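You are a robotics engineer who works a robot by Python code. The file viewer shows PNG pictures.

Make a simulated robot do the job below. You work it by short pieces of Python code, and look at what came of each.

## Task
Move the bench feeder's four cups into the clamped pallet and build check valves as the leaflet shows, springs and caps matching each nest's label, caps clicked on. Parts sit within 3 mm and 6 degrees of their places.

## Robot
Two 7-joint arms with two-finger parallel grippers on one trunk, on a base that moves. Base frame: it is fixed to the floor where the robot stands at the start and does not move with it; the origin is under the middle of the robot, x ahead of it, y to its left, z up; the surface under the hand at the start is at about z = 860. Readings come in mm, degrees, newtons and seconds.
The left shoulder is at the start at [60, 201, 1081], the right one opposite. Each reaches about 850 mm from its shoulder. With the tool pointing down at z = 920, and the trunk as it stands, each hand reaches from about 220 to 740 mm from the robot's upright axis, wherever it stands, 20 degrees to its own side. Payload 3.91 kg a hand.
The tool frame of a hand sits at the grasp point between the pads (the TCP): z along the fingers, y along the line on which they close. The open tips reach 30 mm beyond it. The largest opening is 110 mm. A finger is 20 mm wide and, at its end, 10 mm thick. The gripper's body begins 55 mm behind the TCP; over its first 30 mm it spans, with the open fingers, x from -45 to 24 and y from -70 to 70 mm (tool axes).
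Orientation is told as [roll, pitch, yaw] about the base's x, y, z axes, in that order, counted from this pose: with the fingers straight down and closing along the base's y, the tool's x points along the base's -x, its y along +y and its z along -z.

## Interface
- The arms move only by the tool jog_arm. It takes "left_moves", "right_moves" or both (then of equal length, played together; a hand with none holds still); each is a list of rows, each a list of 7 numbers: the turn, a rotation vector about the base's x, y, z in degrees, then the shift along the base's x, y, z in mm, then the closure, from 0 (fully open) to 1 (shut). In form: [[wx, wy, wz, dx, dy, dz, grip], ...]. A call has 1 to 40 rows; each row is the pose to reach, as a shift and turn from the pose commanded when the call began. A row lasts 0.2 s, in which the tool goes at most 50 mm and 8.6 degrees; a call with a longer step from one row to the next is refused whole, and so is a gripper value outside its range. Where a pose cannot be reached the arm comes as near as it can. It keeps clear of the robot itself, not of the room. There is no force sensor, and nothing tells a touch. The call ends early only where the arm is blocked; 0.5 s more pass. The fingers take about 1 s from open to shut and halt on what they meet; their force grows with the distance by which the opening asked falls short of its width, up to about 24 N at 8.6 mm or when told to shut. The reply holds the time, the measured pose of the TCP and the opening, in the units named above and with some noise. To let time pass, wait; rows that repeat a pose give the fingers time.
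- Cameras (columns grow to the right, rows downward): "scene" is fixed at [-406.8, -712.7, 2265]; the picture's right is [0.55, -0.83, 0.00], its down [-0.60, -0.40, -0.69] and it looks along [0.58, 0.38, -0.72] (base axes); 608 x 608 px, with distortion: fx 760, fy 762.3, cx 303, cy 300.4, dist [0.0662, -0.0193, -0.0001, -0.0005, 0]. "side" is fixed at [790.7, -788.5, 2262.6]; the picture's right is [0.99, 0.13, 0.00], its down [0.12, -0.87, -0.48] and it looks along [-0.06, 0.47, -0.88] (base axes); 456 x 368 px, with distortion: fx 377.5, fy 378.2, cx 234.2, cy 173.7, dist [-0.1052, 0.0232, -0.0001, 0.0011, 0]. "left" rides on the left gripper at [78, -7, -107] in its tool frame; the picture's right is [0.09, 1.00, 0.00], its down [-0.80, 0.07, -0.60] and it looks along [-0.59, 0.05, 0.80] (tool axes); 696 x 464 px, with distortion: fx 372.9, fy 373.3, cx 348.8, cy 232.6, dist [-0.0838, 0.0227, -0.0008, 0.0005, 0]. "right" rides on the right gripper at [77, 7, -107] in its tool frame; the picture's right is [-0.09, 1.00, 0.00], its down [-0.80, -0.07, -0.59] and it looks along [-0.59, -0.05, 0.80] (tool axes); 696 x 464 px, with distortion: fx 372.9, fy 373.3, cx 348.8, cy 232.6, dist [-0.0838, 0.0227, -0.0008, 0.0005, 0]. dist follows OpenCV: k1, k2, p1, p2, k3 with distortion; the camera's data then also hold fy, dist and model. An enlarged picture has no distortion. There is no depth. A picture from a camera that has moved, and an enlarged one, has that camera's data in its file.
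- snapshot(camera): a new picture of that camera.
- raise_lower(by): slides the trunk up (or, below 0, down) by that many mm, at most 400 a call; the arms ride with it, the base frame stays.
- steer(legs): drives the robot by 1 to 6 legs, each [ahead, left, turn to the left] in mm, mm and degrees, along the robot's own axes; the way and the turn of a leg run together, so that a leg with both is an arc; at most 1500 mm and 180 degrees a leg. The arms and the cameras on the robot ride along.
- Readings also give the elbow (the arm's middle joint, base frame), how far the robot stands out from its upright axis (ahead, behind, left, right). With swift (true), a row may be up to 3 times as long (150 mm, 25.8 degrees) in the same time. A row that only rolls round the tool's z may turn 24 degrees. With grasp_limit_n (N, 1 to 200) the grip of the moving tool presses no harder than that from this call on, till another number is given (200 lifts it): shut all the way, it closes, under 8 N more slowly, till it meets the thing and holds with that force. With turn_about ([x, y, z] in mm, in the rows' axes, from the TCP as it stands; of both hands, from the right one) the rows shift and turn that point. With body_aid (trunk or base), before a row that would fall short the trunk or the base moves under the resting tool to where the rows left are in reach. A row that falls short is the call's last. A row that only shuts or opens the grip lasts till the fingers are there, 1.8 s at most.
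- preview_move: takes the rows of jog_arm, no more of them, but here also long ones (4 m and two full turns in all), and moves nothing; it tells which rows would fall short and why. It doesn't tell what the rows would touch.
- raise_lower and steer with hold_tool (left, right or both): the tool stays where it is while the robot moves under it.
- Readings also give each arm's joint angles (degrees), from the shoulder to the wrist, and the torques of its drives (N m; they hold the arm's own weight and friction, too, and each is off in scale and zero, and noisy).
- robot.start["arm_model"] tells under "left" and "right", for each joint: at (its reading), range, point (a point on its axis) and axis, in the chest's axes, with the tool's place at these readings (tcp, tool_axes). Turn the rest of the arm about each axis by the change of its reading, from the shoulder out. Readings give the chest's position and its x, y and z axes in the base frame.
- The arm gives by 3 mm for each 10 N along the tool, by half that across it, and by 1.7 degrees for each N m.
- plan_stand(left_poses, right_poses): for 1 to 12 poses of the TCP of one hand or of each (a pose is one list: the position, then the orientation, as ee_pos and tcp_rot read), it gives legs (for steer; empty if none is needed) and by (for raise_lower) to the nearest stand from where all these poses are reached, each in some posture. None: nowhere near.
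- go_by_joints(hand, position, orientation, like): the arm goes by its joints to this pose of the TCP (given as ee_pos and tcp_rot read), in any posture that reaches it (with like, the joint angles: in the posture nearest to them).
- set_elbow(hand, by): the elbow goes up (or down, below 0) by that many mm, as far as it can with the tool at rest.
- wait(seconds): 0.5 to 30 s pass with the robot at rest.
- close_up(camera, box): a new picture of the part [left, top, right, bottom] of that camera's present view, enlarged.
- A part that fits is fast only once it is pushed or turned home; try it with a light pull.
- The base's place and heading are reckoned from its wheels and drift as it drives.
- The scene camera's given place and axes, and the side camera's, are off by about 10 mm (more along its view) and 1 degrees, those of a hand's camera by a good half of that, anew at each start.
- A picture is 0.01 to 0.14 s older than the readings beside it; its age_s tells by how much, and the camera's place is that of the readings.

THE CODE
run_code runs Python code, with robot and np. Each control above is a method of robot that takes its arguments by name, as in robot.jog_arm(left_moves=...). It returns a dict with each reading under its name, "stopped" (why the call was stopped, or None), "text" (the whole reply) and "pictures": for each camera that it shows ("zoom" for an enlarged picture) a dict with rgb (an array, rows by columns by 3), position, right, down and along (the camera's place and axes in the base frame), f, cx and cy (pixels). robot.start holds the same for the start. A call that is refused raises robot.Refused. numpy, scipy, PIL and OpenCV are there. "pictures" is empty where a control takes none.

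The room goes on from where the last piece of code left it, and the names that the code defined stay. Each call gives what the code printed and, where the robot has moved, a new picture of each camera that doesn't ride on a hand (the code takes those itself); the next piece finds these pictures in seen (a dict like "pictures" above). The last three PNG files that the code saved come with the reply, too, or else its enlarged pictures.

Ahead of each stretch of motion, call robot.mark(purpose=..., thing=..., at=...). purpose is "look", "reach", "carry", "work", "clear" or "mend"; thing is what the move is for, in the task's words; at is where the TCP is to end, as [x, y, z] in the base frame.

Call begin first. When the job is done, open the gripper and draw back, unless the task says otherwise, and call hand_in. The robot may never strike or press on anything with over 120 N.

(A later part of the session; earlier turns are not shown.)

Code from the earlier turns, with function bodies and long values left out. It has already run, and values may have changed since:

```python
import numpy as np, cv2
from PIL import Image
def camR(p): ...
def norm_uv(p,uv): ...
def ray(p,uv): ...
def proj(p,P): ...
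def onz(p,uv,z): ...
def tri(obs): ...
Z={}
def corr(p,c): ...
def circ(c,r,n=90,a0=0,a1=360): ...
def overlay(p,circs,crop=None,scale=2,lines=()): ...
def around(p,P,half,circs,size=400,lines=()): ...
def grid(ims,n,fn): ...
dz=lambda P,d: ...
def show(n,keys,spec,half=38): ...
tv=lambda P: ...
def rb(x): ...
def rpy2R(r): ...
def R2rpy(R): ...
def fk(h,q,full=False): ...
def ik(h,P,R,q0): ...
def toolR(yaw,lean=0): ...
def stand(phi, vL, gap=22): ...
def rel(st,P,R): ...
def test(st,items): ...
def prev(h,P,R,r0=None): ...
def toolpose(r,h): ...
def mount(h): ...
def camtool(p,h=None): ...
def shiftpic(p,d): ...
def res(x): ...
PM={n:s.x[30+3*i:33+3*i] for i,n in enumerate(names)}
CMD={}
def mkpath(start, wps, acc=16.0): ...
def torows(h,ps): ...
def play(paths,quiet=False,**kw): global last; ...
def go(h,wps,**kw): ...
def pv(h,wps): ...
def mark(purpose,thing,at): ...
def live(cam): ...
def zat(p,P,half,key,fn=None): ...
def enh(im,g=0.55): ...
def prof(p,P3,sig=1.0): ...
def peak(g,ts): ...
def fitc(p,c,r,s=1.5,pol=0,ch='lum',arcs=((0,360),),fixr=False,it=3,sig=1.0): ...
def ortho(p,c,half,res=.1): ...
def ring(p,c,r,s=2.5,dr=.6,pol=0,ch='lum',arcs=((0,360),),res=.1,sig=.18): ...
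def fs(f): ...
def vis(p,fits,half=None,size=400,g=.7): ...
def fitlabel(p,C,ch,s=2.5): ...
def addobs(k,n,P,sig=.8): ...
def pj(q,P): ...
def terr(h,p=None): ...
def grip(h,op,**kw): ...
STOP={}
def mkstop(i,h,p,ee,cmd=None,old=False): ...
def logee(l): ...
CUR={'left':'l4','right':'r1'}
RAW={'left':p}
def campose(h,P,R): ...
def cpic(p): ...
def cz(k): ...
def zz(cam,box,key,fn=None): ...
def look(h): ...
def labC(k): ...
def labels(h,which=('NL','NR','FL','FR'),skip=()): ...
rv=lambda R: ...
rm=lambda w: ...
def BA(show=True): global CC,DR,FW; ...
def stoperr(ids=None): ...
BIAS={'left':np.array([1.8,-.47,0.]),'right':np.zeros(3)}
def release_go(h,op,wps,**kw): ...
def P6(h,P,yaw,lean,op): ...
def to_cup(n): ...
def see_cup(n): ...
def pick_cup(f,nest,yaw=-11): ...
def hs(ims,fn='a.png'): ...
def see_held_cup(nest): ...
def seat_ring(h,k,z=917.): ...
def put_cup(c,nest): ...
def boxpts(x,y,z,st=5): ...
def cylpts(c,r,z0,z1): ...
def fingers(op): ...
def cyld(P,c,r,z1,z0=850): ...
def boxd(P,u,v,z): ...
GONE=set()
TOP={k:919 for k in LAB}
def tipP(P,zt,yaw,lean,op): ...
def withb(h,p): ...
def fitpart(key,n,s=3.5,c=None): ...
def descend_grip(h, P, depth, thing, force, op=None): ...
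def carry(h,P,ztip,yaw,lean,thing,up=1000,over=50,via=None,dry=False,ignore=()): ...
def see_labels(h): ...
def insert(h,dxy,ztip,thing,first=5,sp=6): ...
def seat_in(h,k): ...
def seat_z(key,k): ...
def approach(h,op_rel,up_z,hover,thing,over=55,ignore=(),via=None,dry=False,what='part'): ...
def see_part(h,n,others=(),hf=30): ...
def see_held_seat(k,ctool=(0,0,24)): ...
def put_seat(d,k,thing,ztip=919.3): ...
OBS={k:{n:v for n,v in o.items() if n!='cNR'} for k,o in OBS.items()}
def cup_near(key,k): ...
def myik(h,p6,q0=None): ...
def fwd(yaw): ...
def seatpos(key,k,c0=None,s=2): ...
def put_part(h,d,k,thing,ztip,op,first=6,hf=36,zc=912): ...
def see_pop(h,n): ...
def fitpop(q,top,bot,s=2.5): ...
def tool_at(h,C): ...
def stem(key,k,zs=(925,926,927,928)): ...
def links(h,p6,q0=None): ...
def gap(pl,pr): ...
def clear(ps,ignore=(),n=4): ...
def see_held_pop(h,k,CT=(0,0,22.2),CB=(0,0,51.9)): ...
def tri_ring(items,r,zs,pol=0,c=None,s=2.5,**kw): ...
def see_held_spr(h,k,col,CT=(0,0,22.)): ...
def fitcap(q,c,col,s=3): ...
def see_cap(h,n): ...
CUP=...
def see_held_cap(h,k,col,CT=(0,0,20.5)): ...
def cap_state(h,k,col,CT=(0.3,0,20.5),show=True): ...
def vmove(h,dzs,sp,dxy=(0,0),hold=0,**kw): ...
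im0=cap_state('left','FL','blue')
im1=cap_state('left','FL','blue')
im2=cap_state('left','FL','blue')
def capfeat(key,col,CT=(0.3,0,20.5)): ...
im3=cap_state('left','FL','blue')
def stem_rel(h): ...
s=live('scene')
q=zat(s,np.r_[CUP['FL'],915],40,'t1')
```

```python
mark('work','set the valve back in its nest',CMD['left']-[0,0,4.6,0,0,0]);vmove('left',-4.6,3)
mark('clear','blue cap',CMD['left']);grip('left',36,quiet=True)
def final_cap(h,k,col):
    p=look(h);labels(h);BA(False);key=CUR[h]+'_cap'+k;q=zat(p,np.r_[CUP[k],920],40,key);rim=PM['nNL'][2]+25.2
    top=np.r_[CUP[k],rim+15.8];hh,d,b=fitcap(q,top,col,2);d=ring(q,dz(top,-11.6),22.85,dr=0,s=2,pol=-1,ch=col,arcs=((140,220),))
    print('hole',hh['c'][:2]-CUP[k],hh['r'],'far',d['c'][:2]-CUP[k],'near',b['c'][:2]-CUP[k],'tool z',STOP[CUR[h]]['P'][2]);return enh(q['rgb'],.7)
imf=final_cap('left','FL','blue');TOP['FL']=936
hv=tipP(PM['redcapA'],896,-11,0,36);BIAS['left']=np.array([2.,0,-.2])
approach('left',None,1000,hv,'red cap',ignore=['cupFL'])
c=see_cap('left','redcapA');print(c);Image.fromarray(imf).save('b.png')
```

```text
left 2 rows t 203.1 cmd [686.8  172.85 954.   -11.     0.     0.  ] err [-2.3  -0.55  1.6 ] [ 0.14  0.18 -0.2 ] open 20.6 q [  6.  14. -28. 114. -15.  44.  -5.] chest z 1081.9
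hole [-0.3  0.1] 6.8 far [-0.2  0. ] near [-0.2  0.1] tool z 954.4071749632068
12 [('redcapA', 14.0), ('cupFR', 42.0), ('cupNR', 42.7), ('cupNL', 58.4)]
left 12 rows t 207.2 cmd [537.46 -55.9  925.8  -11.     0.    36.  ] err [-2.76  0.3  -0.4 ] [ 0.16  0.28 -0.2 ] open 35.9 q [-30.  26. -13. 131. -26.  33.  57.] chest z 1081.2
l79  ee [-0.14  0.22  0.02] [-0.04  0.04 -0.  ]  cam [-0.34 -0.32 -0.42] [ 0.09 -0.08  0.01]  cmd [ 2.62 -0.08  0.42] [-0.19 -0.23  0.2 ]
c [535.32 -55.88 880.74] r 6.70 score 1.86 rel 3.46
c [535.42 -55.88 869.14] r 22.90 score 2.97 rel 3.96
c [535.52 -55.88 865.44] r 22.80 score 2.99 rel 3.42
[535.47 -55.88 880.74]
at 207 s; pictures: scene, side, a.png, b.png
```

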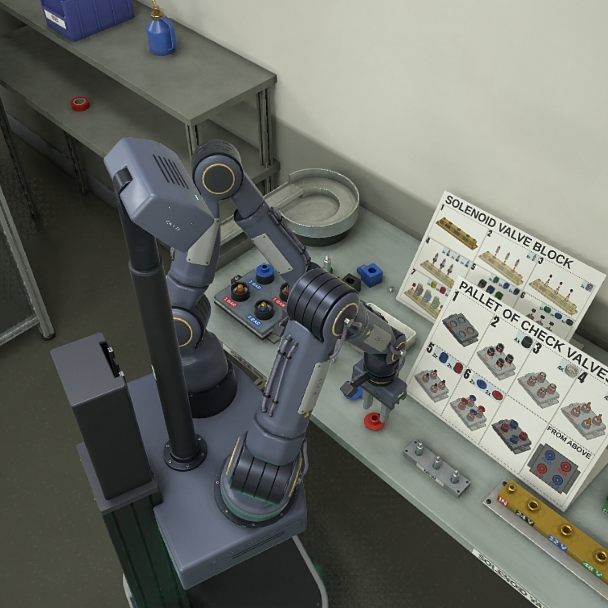

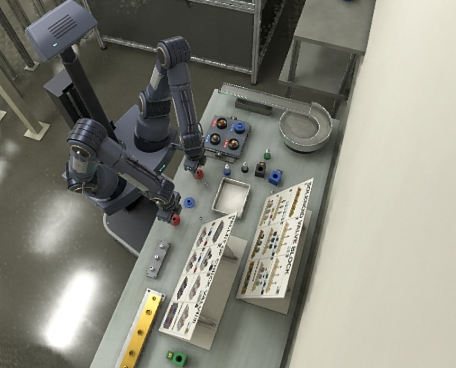

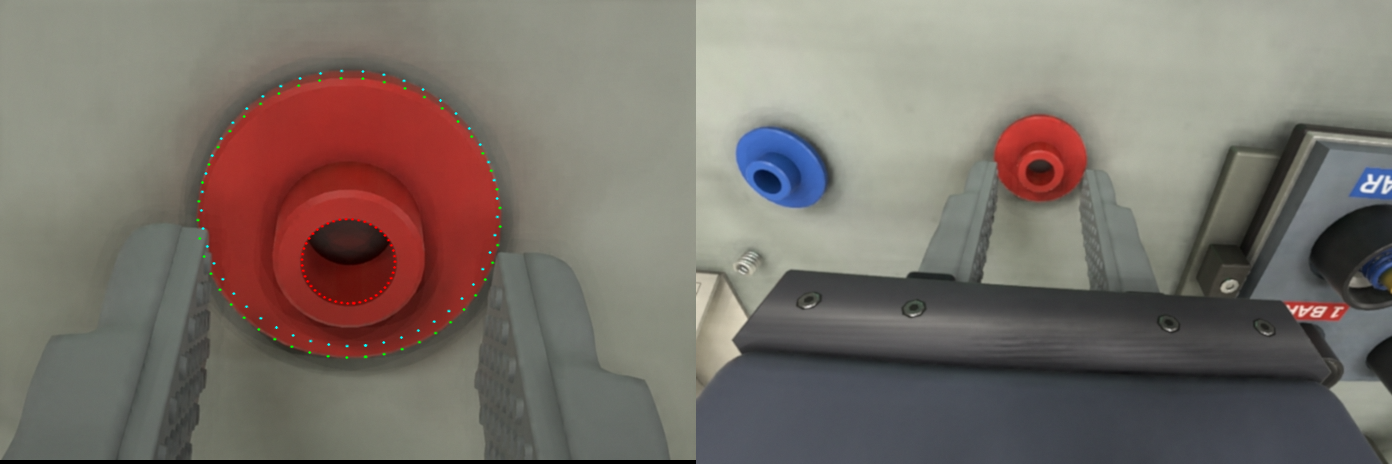

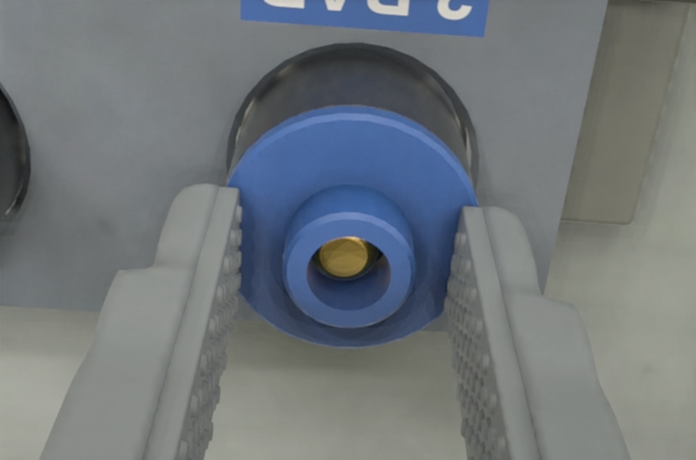

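```python
zat(RAW['left'],dz(PM['bluecapA'],-8),34,'l79_bluecapA');hh,d,b=fitcap(cz('l79_bluecapA'),PM['bluecapA'],'blue');addobs('l79_bluecapA','bluecapA',dz(d['c'],11.6),2)
descend_grip('left',c,9.5,'red cap',200);GONE.add('redcapA')
carry('left',np.r_[CUP['NL'],0],948,-11,0,'red cap to the near-left valve',up=1000,over=15)
cc,zt=see_held_cap('left','NL','red')
```

```text
left 1 rows t 208.9 cmd [538.21 -56.06 901.65 -11.     0.     0.  ] err [-2.81 -0.84 -0.65] [ 0.16  0.28 -0.2 ] open 21.0 q [-29.  30. -14. 131. -27.  28.  58.] chest z 1081.2
12 [('cupNL', 18.8), ('cupNR', 42.0), ('cupFL', 51.0), ('pallet', 52.8)]
left 12 rows t 211.6 cmd [603.15 189.   977.8  -11.     0.     0.  ] err [-1.95 -0.8   0.7 ] [ 0.12  0.08 -0.2 ] open 21.0 q [ -5.  -3. -36. 128. -27.  47.   3.] chest z 1080.9
[('NL', array([ 0.03, -0.71])), ('NR', array([ 0.09, -0.54])), ('FR', array([-0.17, -0.43]))]
chi2 595 dof 1740 [0.76 0.56 0.38] [ 9.65 55.76 29.77] [(3.0, 'r_pal', 'bluesprA'), (3.0, 'l1_a', 'redsprA'), (2.3, 's_far', 'popD'), (2.3, 'l_pal', 'popA')]
left [ 0.36 -0.02 -0.01  2.68  2.78 -5.64] [0.04 0.04 0.03 0.15 0.24 0.38]
right [-0.36 -0.61 -0.18 -5.91 -3.97  2.49] [0.06 0.05 0.04 0.18 0.27 0.42]
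l80  ee [ 0.07 -0.7  -0.17] [-0.01  0.09 -0.03]  cam [ 0.39 -0.68 -1.  ] [ 0.04 -0.06  0.1 ]  cmd [ 2.02  0.1  -0.87] [-0.13  0.01  0.17]
c [600.44 189.14 958.17] r 6.80 score 1.89 rel 3.08 [ 0.73  0.06 20.5 ]
c [600.64 188.84 946.57] r 22.85 score 2.03 rel 2.16 [ 0.47 -0.22 32.1 ]
c [600.44 188.94 942.87] r 22.80 score 2.88 rel 2.93 [ 0.68 -0.17 35.8 ]
cup c [600.95 189.   919.13] r 20.55 score 0.63 rel 1.36 [601.15 189.  ] stem [602.4  188.45]
tips [601.14 188.97 948.67]
cap [600.51 188.98] to cup [0.64 0.02]
at 212 s; pictures: scene, side, a.png
```

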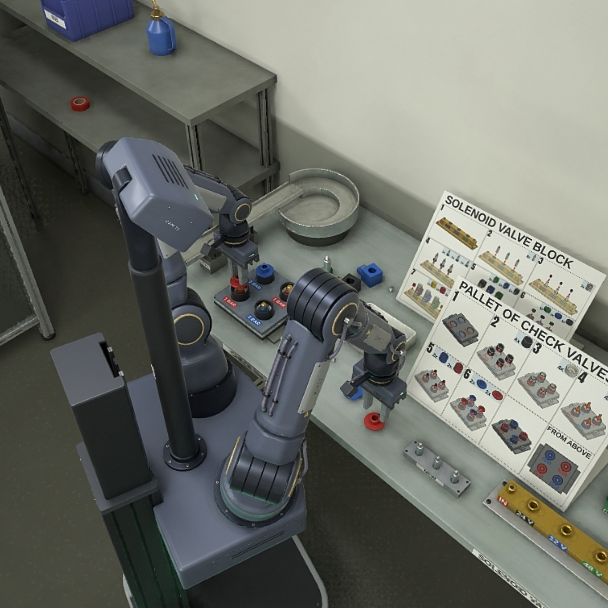

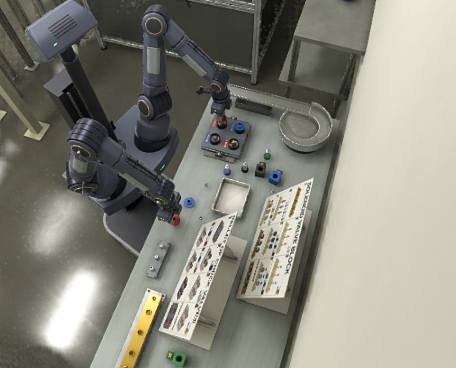

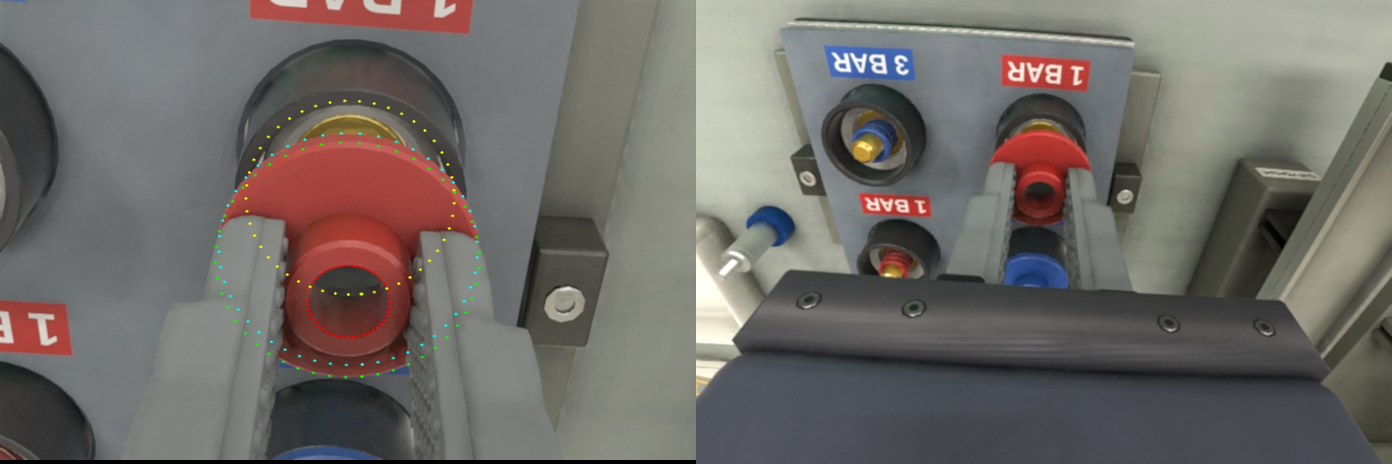

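```python
def cap_gap(h,CT=(0.3,0,20.5)):
    st=STOP[CUR[h]];return (st['P']+st['R']@np.array(CT))[2]-15.3-(PM['nNL'][2]+25.2)
def cap_on(h,k,col,dxy,name):
    g0=cap_gap(h);k0=CUR[h]+'_held'
    a=CMD[h]+np.r_[dxy,-6,0,0,0];b=a.copy();b[2]=CMD[h][2]-(g0-10);c_=a.copy();c_[2]=CMD[h][2]-g0
    mark('carry',name+' onto its valve',c_);go(h,[(a,10,2),(b,8,0),(c_,4,0)],quiet=True)
    i0=cap_state(h,k,col);k1=CUR[h]+'_cap';hs([i0])
    assert cap_gap(h)<2.2
    mark('work','press the '+name+' home',CMD[h]-[0,0,11,0,0,0]);vmove(h,-11,3,quiet=True)
    i1=cap_state(h,k,col);k2=CUR[h]+'_cap';zp=STOP[CUR[h]]['P'][2];s2=stem_rel(h);hs([i0,i1])
    mark('work','light pull on the '+name,CMD[h]+[0,0,16,0,0,0]);vmove(h,16,5,quiet=True)
    i2=cap_state(h,k,col);k3=CUR[h]+'_cap';s3=stem_rel(h)
    for key in(k0,k1,k2,k3): print(key,*capfeat(key,col))
    print('lift',STOP[CUR[h]]['P'][2]-zp,'stem in hand',s2,s3)
    hs([i[:,130:570] for i in(i0,i1,i2)]);return zp
zp=cap_on('left','NL','red',np.array([.9,-.1]),'red cap')
s=live('scene');q=zat(s,np.r_[CUP['NL'],915],40,'t1');hs([enh(q['rgb'],.7)[150:480,130:500]],'b.png')
```

```text
tool [602.13 188.53 955.93] cmd-true [ 1.92  0.37 -1.88] tilt [ 0.08  0.   -0.17] disc bottom - rim 1.02 hole [ 1.06  0.26 20.5 ] edge [ 0.67 -0.2  35.8 ] tq [-1.08, -2.34, -0.09, -4.06, -0.13, -0.14, 0.02]
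tool [602.06 188.39 953.89] cmd-true [  1.99   0.51 -10.84] tilt [ 0.07 -0.2  -0.15] disc bottom - rim -1.02 hole [ 0.46  0.28 20.5 ] edge [ 0.35 -0.03 35.8 ] tq [0.68, 2.72, -1.59, 0.85, -0.02, -0.66, -0.02]
tool [601.54 189.07 957.73] cmd-true [ 2.51 -0.17  1.32] tilt [ 0.15 -0.15 -0.12] disc bottom - rim 2.80 hole [ 0.55  0.26 20.5 ] edge [ 0.33 -0.05 35.8 ] tq [-2.03, -3.06, 0.77, -4.8, -0.09, -0.05, -0.01]
l80_held [ 0.64 -0.1  35.8 ] [ 0.48 -0.37 32.1 ]
l81_cap [ 0.68 -0.15 35.8 ] [ 0.35 -0.28 32.1 ]
l82_cap [ 0.35 -0.03 35.8 ] [-0.37  0.02 32.1 ]
l83_cap [ 0.33 -0.05 35.8 ] [-0.17 -0.5  32.1 ]
lift 3.83929690671323 stem in hand (array([-1.21, -0.47, 27.  ]), np.float64(1.6416131514641974)) (array([-1.27, -0.26, 27.  ]), np.float64(1.5417134289940198))
at 215 s; pictures: scene, side, a.png, b.png
```

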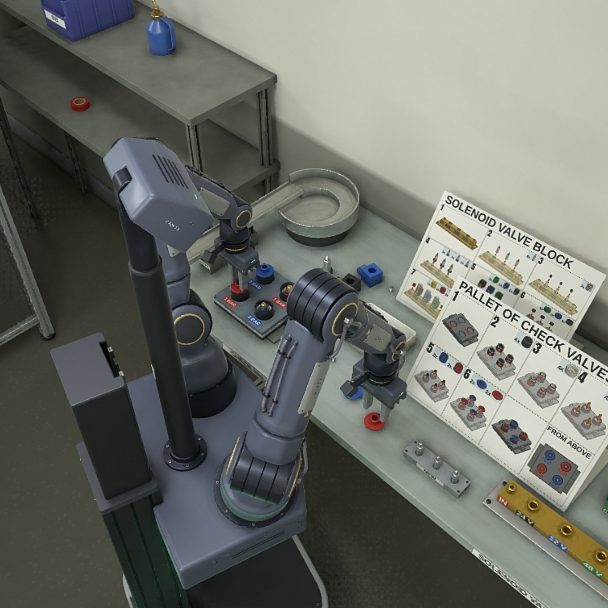

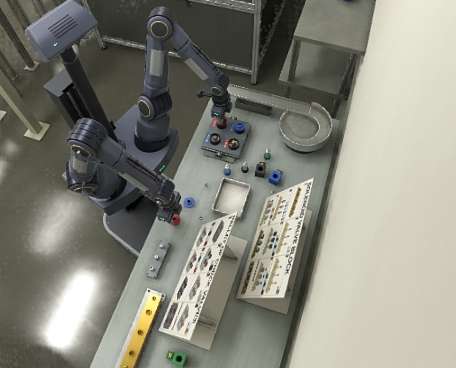

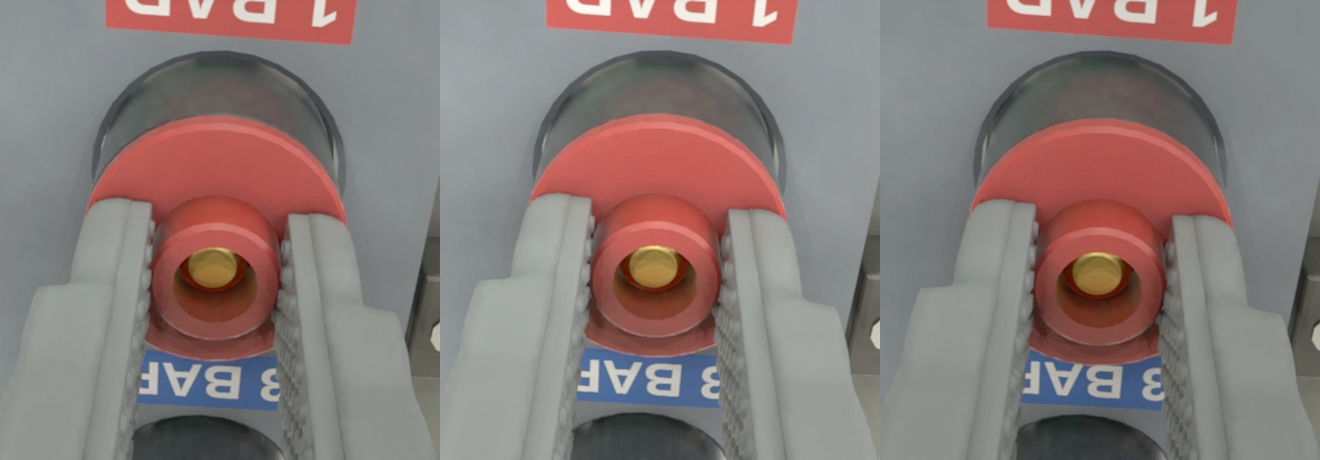

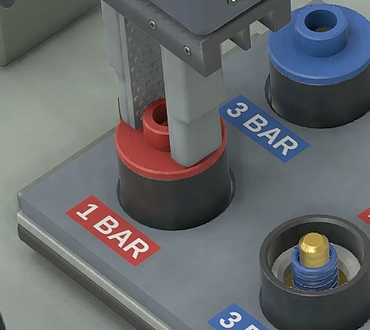

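```python
mark('work','set the valve back in its nest',CMD['left']-[0,0,4.8,0,0,0]);vmove('left',-4.8,3,quiet=True)
mark('clear','red cap',CMD['left']);grip('left',36,quiet=True)
imf=final_cap('left','NL','red');TOP['NL']=936;Image.fromarray(imf).save('b.png')
up=CMD['left'].copy();up[2]=1030;wl=np.array([680,345,1075,-11,0,110.])
pl=mkpath(CMD['left'],[(up,36,45),(wl,40,0)]);print(clear(pl[1:],['cupNL']),[gap(wl,tipP(PM[n],965,-11,0,25))[0] for n in('nFR','nNR')])
mark('clear','finished valves',wl);play({'left':pl})
# the right hand has waited here since its last move
c=see_cap('right','redcapB');print(c)
```

```text
hole [-0.2  0.4] 6.7 far [0.2 0.3] near [0.1 0.3] tool z 954.3148054546893
[('cupNR', 44.2), ('cupFL', 52.4), ('pallet', 56.2), ('clampL', 60.8)] [212, 148]
left 10 rows t 218.9 cmd [ 680.  345. 1075.  -11.    0.  110.] err [-2.2 -0.1 -0.3] [0.  0.  0.2] open 107.8 q [  4.   3. -51.  93.  -9.  68. -36.] chest z 1080.2
r85  ee [-0.21 -0.48 -0.56] [ 0.01  0.04 -0.07]  cam [-1.47  0.76  0.56] [-0.02 -0.04  0.17]  cmd [ 1.81  1.64 -0.26] [-0.17  0.17 -0.07]
c [ 480.28 -274.05  880.81] r 6.70 score 1.94 rel 3.43
c [ 480.48 -274.05  869.21] r 22.90 score 3.11 rel 4.28
c [ 480.48 -274.15  865.51] r 22.80 score 2.96 rel 3.25
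[ 480.48 -274.1   880.81]
at 219 s; pictures: scene, side, b.png, a.png
```

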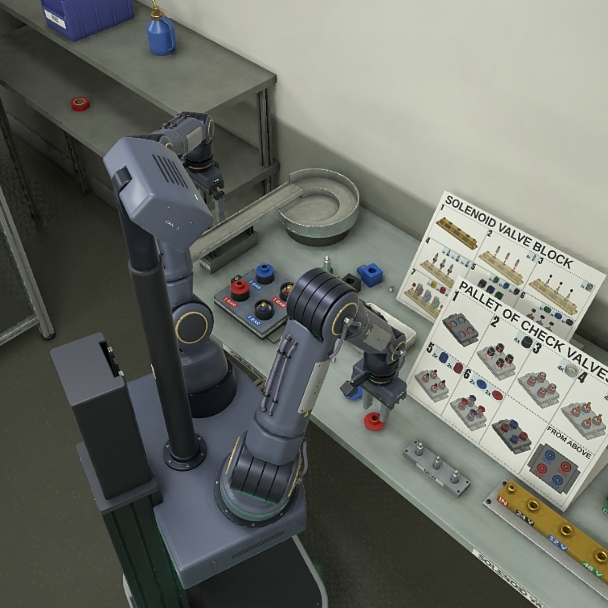

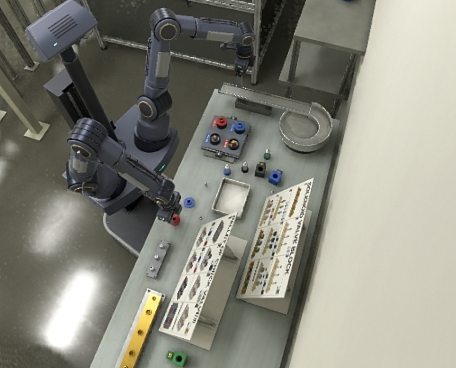

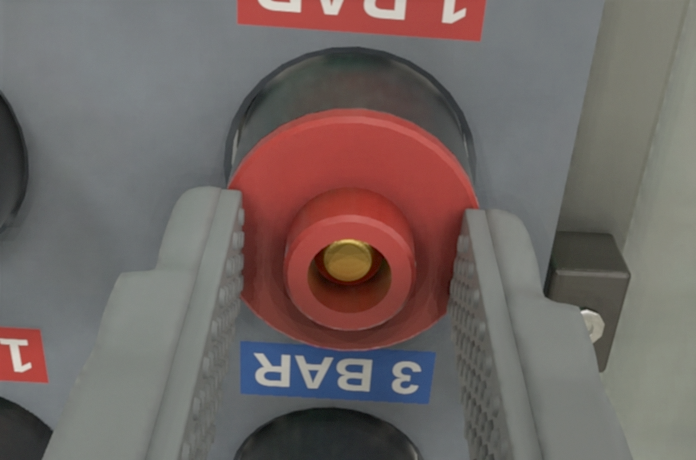

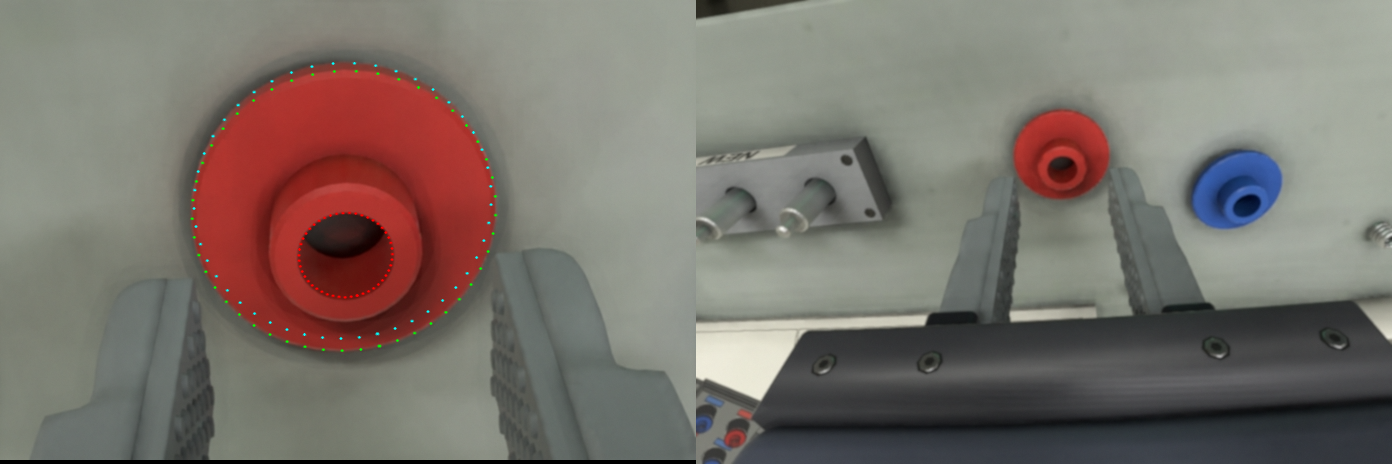

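```python
descend_grip('right',c,9.3,'second red cap',200);GONE.add('redcapB')
BIAS['right']=np.array([1.6,.8,.2])
carry('right',np.r_[CUP['FR'],0],948,-11,0,'second red cap to the far-right valve',up=1000,over=15)
cc,zt=see_held_cap('right','FR','red')
```

```text
right 1 rows t 220.7 cmd [ 482.2  -272.55  901.25  -11.      0.      0.  ] err [-2.   -1.15  0.25] [ 0.1  -0.02  0.1 ] open 20.9 q [-44.  40. -29. 119.  -0.  31.   3.] chest z 1080.2
16 [('cupFR', 20.2), ('cupFL', 45.3), ('bpin', 47.4), ('bluecapA', 49.8)]
right 16 rows t 224.3 cmd [670.1   87.95 978.2  -11.     0.     0.  ] err [-0.3  -2.65 -0.1 ] [ 0.1  -0.02  0.1 ] open 20.9 q [-66.  79. -20.  41.  10.  79.  39.] chest z 1081.3
[('FL', array([ 0.4 , -0.49])), ('FR', array([ 0.38, -0.25]))]
chi2 642 dof 1890 [0.74 0.62 0.37] [ 9.65 55.78 29.77] [(3.0, 'r_pal', 'bluesprA'), (3.0, 'l1_a', 'redsprA'), (2.4, 'l_pal', 'popA'), (2.3, 's_far', 'popD')]
left [ 0.37 -0.02  0.    2.67  2.79 -5.65] [0.04 0.04 0.03 0.15 0.24 0.38]
right [-0.35 -0.61 -0.18 -5.91 -3.94  2.43] [0.06 0.05 0.04 0.18 0.27 0.41]
r86  ee [ 1.08 -1.06 -0.05] [-0.03  0.   -0.08]  cam [-0.98  1.42 -1.04] [-0.03 -0.09  0.03]  cmd [1.38 1.59 0.05] [-0.12  0.02 -0.18]
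c [668.83  86.41 957.65] r 7.00 score 1.77 rel 2.85 [-0.1   0.02 20.5 ]
c [668.43  86.21 946.05] r 22.85 score 1.83 rel 2.00 [ 0.26 -0.28 32.1 ]
c [668.43  86.41 942.35] r 22.80 score 3.01 rel 3.13 [ 0.29 -0.09 35.8 ]
cup c [668.3   87.25 919.11] r 20.55 score 0.75 rel 1.50 [668.5   87.15] stem [669.2  86.6]
tips [668.73  86.43 948.15]
cap [668.56  86.34] to cup [-0.06  0.81]
at 224 s; pictures: scene, side, a.png
```

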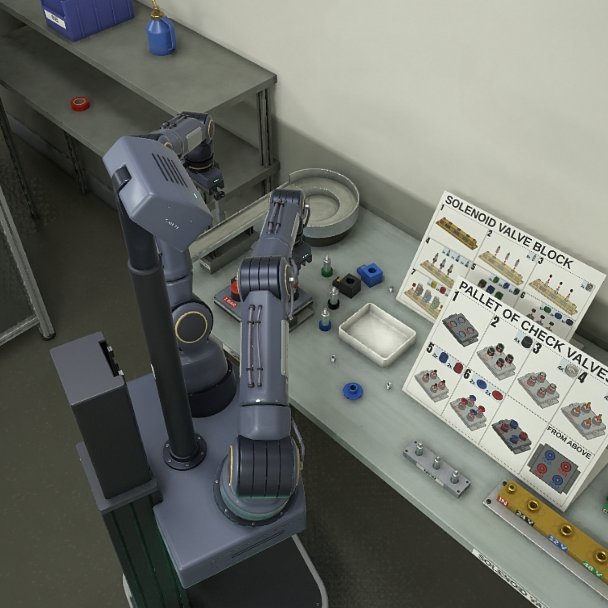

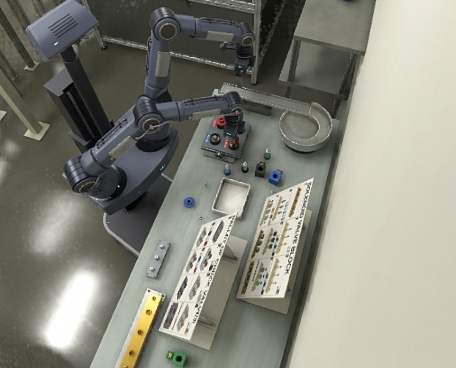

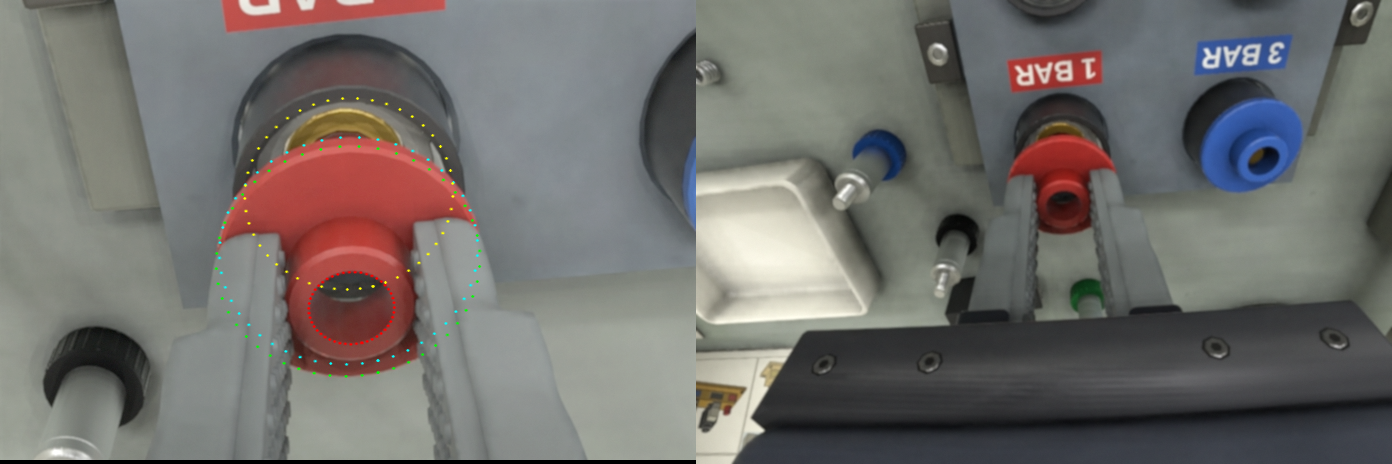

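```python
zat(RAW['right'],np.r_[CUP['FL'],922],36,'r86_capFL');rim=PM['nNL'][2]+25.2;print('rim',rim)
tri_ring(['l78_capFL','r86_capFL'],6.8,(rim+15,rim+15.5,rim+16,rim+16.5),pol=1,ch='blue',c=CUP['FL'])
zp=cap_on('right','FR','red',np.array([.2,.35]),'second red cap')
s=live('side');q=zat(s,np.r_[CUP['FR'],915],40,'t1');hs([enh(q['rgb'],.7)],'b.png')
```

```text
rim 919.1096679062772
934.1096679062772 ([0.2, 0.0], 2.2) ([0.1, 0.4], 2.5)
934.6096679062772 ([-0.1, 0.1], 2.2) ([-0.2, 0.1], 2.5)
935.1096679062772 ([-0.4, 0.1], 2.2) ([-0.5, -0.1], 2.5)
935.6096679062772 ([-0.7, 0.2], 2.2) ([-0.8, -0.3], 2.5)
tool [668.69  87.7  956.53] cmd-true [ 1.61  0.6  -1.57] tilt [ 0.13 -0.06  0.19] disc bottom - rim 1.63 hole [ 0.45  0.28 20.5 ] edge [ 0.39 -0.15 35.8 ] tq [-1.99, -25.56, -0.75, -6.65, 0.1, -0.42, -0.04]
tool [668.51  87.25 954.41] cmd-true [  1.79   1.05 -10.46] tilt [ 0.13 -0.37  0.14] disc bottom - rim -0.49 hole [ 0.34  0.2  20.5 ] edge [ 0.19 -0.02 35.8 ] tq [-1.92, -9.88, 0.27, -0.53, 0.59, -0.73, 0.02]
tool [668.59  87.37 959.36] cmd-true [1.71 0.93 0.59] tilt [ 0.09 -0.07  0.18] disc bottom - rim 4.45 hole [ 0.24  0.22 20.5 ] edge [ 0.12  0.01 35.8 ] tq [-3.28, -30.32, -1.36, -7.4, 0.07, -0.08, 0.03]
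r86_held [ 0.3  -0.03 35.8 ] [ 0.24 -0.32 32.1 ]
r87_cap [ 0.44 -0.16 35.8 ] [ 0.16 -0.26 32.1 ]
r88_cap [ 0.18 -0.06 35.8 ] [-0.17 -0.19 32.1 ]
r89_cap [ 0.17  0.   35.8 ] [-0.06 -0.1  32.1 ]
lift 4.948063221409143 stem in hand (array([-1.02, -0.01, 27.01]), np.float64(1.6189856136010752)) (array([-1.02, -0.01, 27.  ]), np.float64(1.6376170760227575))
at 228 s; pictures: scene, side, a.png, b.png
```

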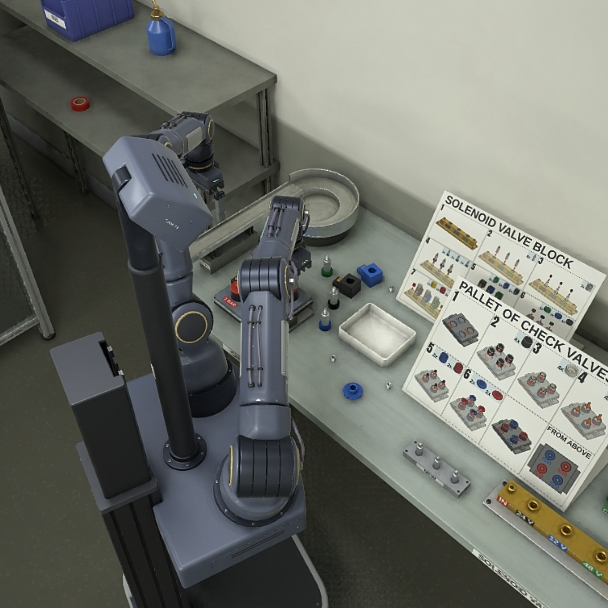

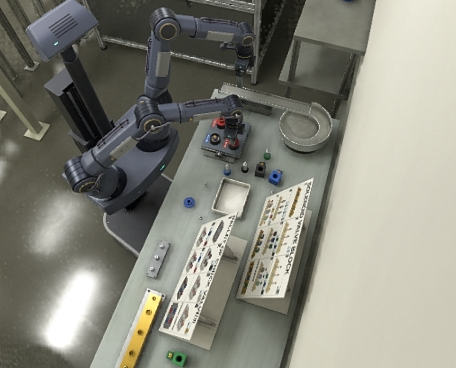

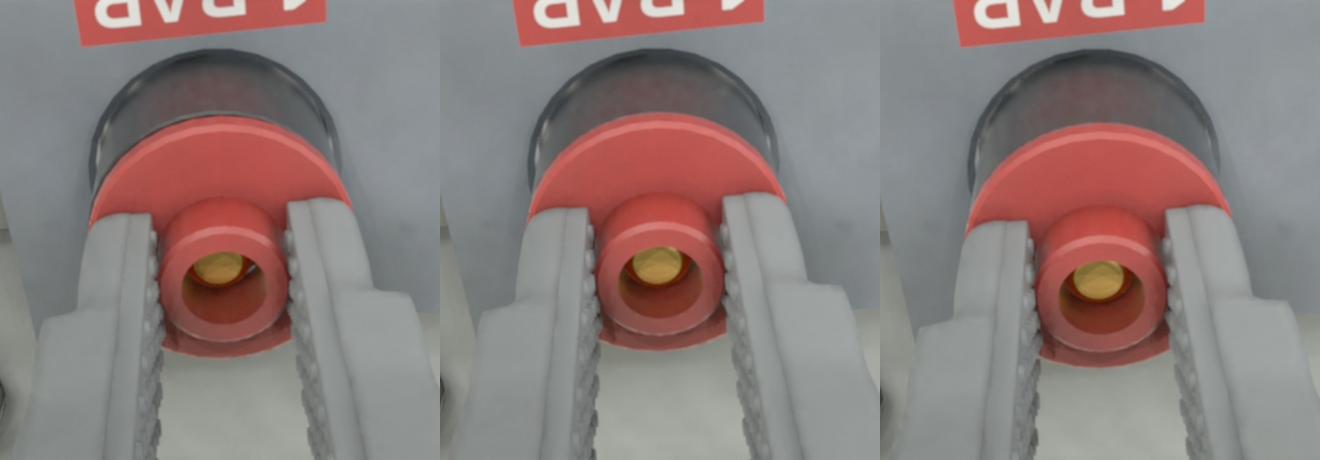

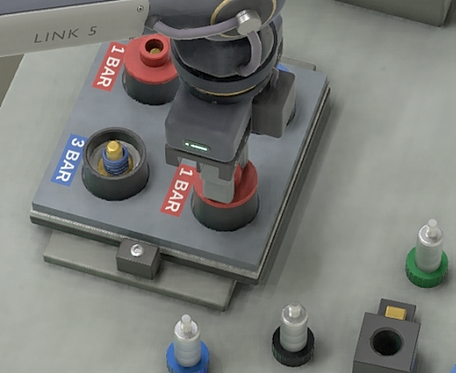

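```python
mark('work','set the valve back in its nest',CMD['right']-[0,0,5,0,0,0]);vmove('right',-5,3,quiet=True)
mark('clear','second red cap',CMD['right']);grip('right',36,quiet=True)
imf=final_cap('right','FR','red');TOP['FR']=936;Image.fromarray(imf).save('b.png')
approach('right',None,997,tipP(PM['bluecapA'],896,-11,0,36),'second blue cap',ignore=['cupFR'])
c=see_cap('right','bluecapA');print(c)
```

```text
hole [-0.9  0.3] 6.7 far [-0.6  0.2] near [-0.6  0.2] tool z 954.6885729318545
13 [('bluecapA', 14.6), ('cupFL', 42.4), ('bpin', 43.2), ('tray', 48.3)]
right 13 rows t 232.1 cmd [ 525.98 -190.49  926.2   -11.      0.     36.  ] err [-2.08 -1.11 -0.2 ] [0.02 0.1  0.2 ] open 35.9 q [-55.  45. -27. 110.   4.  40.  13.] chest z 1081.1
r91  ee [-0.3  0.3 -0.6] [ 0.05  0.03 -0.01]  cam [-0.94  1.74  0.48] [-0.07 -0.03  0.02]  cmd [ 1.78  1.41 -0.4 ] [ 0.03 -0.07 -0.21]
c [ 523.77 -190.64  880.55] r 6.60 score 1.34 rel 2.98
c [ 523.97 -190.74  868.95] r 22.80 score 2.53 rel 3.84
c [ 524.27 -190.74  865.25] r 22.80 score 2.51 rel 3.17
[ 524.12 -190.74  880.55]
at 232 s; pictures: scene, side, b.png, a.png
```

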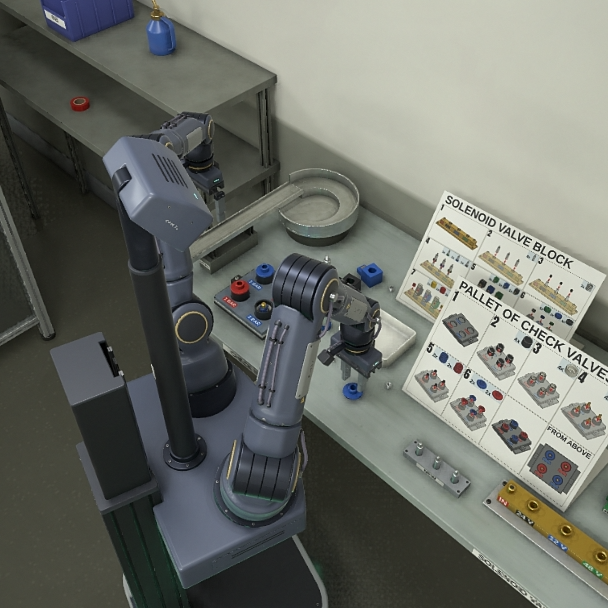

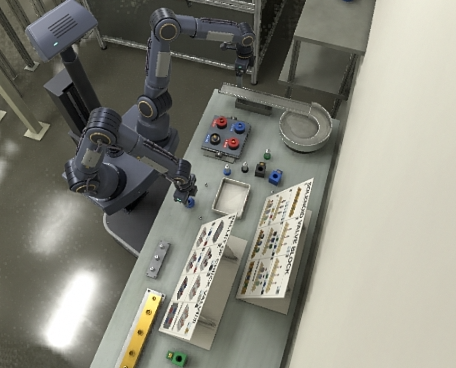

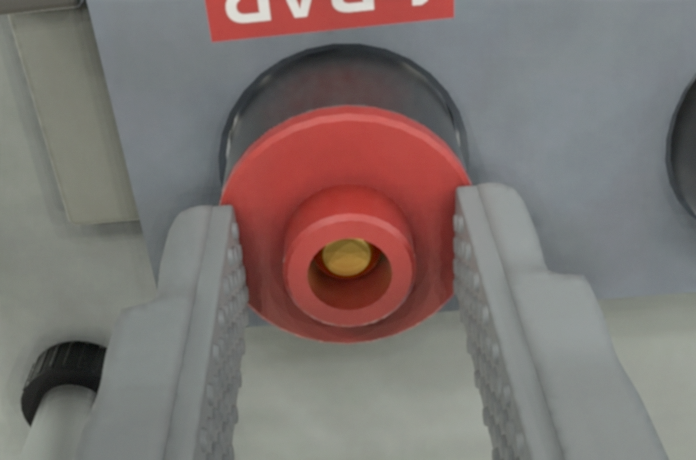

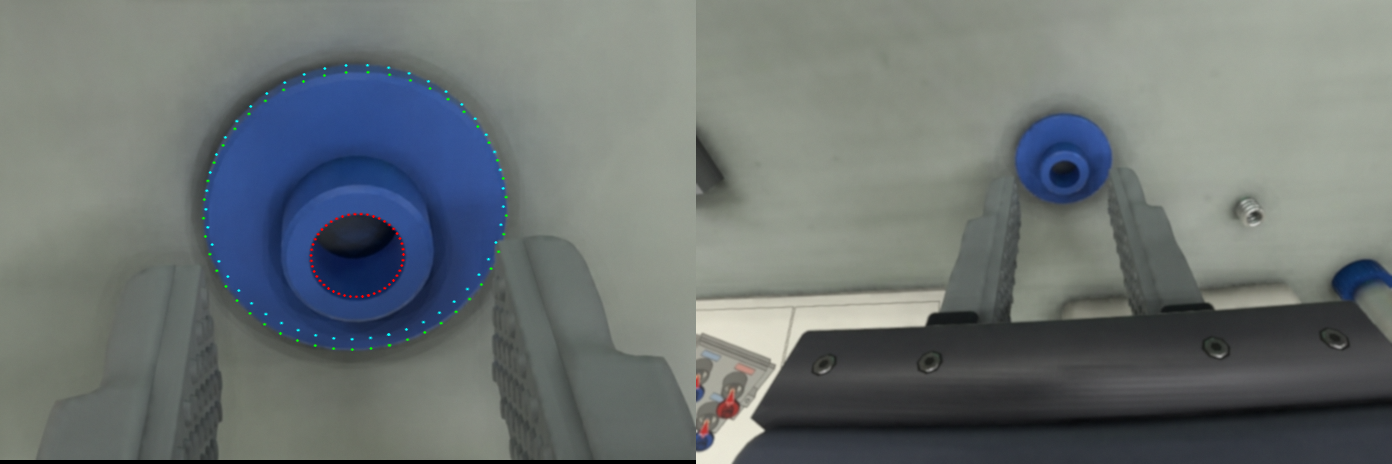

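```python
descend_grip('right',c,9.3,'second blue cap',200);GONE.add('bluecapA')
BIAS['right']=np.array([1.2,.9,0])
carry('right',np.r_[CUP['NR'],0],948,-11,0,'second blue cap to the near-right valve',up=997,over=15)
cc,zt=see_held_cap('right','NR','blue')
```

```text
right 1 rows t 234.0 cmd [ 525.94 -189.31  900.84  -11.      0.      0.  ] err [-2.04 -2.09 -0.04] [0.02 0.1  0.2 ] open 21.2 q [-53.  49. -26. 110.   4.  36.  13.] chest z 1081.1
13 [('cupNR', 20.0), ('cupNL', 44.1), ('tray', 49.4), ('cupFR', 52.0)]
right 13 rows t 237.0 cmd [586.7 104.1 978.  -11.    0.    0. ] err [-2.3 -1.1  0.9] [0.02 0.1  0.2 ] open 21.2 q [-75.  68. -19.  64.  10.  68.  42.] chest z 1081.5
[('NL', array([0.19, 0.26])), ('NR', array([0.15, 0.05])), ('FL', array([0.44, 0.29]))]
chi2 698 dof 2016 [0.77 0.64 0.37] [ 9.65 55.77 29.76] [(3.1, 'r_pal', 'bluesprA'), (3.0, 'l1_a', 'redsprA'), (2.9, 'r92_labFL', 'labFL1'), (2.4, 'l_pal', 'popA')]
left [ 0.37 -0.02  0.01  2.66  2.79 -5.66] [0.04 0.04 0.03 0.14 0.24 0.38]
right [-0.32 -0.6  -0.17 -5.93 -3.84  2.46] [0.05 0.05 0.04 0.17 0.26 0.41]
r92  ee [-0.32 -0.45  0.03] [ 0.01 -0.01  0.01]  cam [0.62 1.2  1.35] [-0.04 -0.12  0.03]  cmd [ 1.98  0.65 -0.87] [-0.01 -0.11 -0.19]
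c [585.09 103.46 958.37] r 6.70 score 1.36 rel 2.38 [-0.39  0.08 20.5 ]
c [585.49 103.56 946.77] r 22.85 score 1.28 rel 1.57 [-0.79  0.25 32.1 ]
c [584.99 103.36 943.07] r 22.80 score 2.74 rel 2.85 [-0.34 -0.04 35.8 ]
cup c [585.1  103.4  919.12] r 20.55 score 0.43 rel 1.31 [585.5 103.2] stem [585.5  103.95]
tips [584.67 103.46 948.87]
cap [585.19 103.46] to cup [ 0.31 -0.26]
at 237 s; pictures: scene, side, a.png
```

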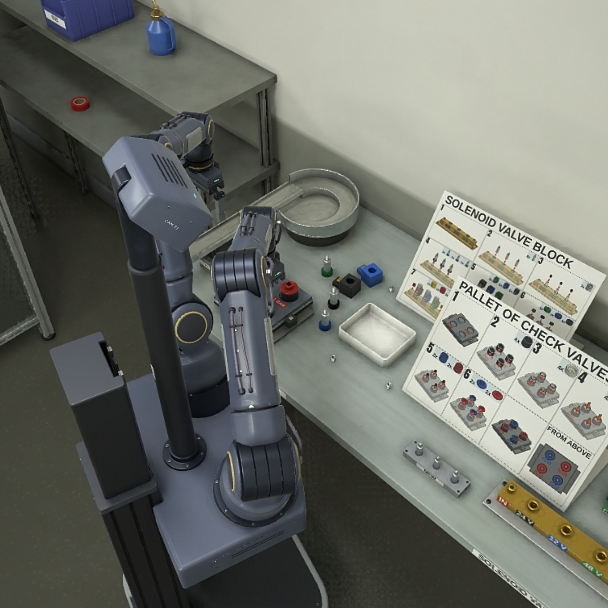

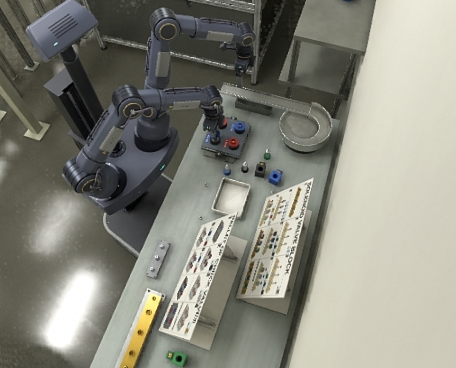

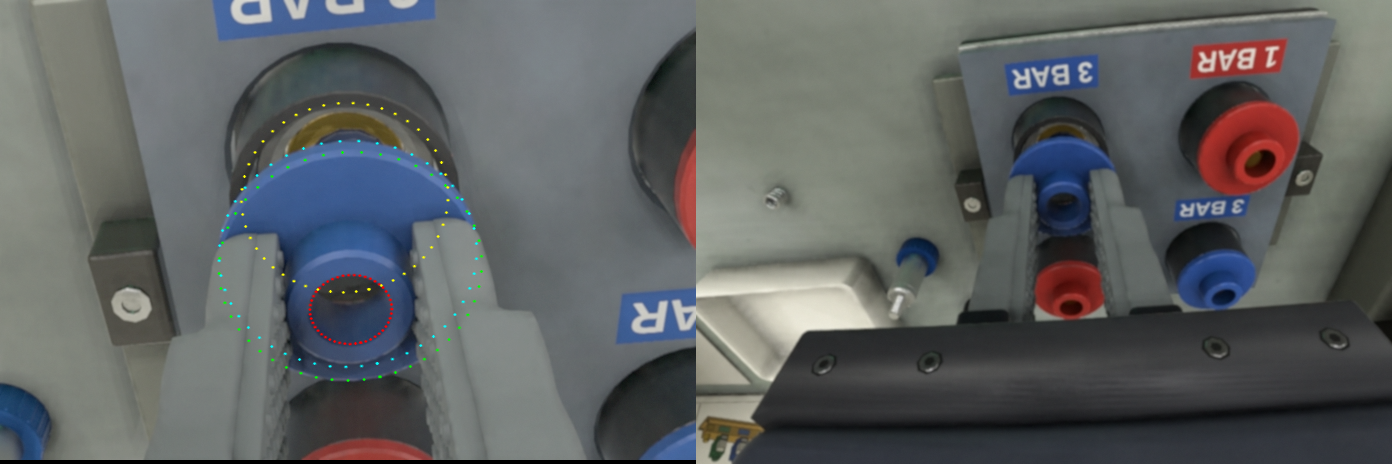

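```python
OBS.pop('r92_labFL');_lab=labels
def labels(h,which=('NL','NR','FL','FR'),skip=('FL',)): return _lab(h,which,skip)
BA(False)
zat(RAW['right'],np.r_[CUP['NL'],922],36,'r92_capNL');rim=PM['nNL'][2]+25.2
tri_ring(['l84_capNL','r92_capNL'],6.8,(rim+15,rim+15.5,rim+16,rim+16.5),pol=1,ch='red',c=CUP['NL'])
zp=cap_on('right','NR','blue',np.array([.1,-.2]),'second blue cap')
s=live('side');q=zat(s,np.r_[CUP['NR'],915],40,'t1');hs([enh(q['rgb'],.7)],'b.png')
```

```text
934.1197062022478 ([0.3, 0.4], 1.4) ([0.6, 0.5], 2.1)
934.6197062022478 ([0.0, 0.4], 1.4) ([0.3, 0.3], 2.1)
935.1197062022478 ([-0.3, 0.4], 1.4) ([-0.1, 0.1], 2.1)
935.6197062022478 ([-0.6, 0.5], 1.4) ([-0.4, -0.2], 2.1)
tool [585.07 103.03 954.9 ] cmd-true [ 1.73  0.87 -0.92] tilt [0.05 0.11 0.24] disc bottom - rim -0.02 hole [-0.82  0.01 20.5 ] edge [-0.34  0.01 35.8 ] tq [-1.55, -23.62, -1.98, -6.11, -0.01, -0.05, -0.01]
tool [585.07 103.35 954.19] cmd-true [  1.73   0.55 -11.21] tilt [ 0.01 -0.1   0.25] disc bottom - rim -0.73 hole [-1.01  0.05 20.5 ] edge [-0.38  0.02 35.8 ] tq [0.39, -7.42, 0.29, -0.31, 0.38, -1.46, 0.0]
tool [584.86 102.99 957.31] cmd-true [1.94 0.91 1.67] tilt [-0.07  0.06  0.22] disc bottom - rim 2.36 hole [-1.01  0.05 20.5 ] edge [-0.44 -0.05 35.8 ] tq [-1.47, -26.35, -1.69, -7.54, 0.06, 0.0, 0.02]
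r92_held [-0.28  0.01 35.8 ] [-0.74  0.2  32.1 ]
r93_cap [-0.34  0.   35.8 ] [-0.74 -0.02 32.1 ]
r94_cap [-0.39 -0.03 35.8 ] [-0.98 -0.17 32.1 ]
r95_cap [-0.43  0.   35.8 ] [-0.72 -0.5  32.1 ]
lift 3.1184424094949463 stem in hand (array([-0.61,  0.52, 27.  ]), np.float64(2.936457292901145)) (array([-0.51,  0.51, 27.  ]), np.float64(2.957927849557665))
at 240 s; pictures: scene, side, a.png, b.png
```

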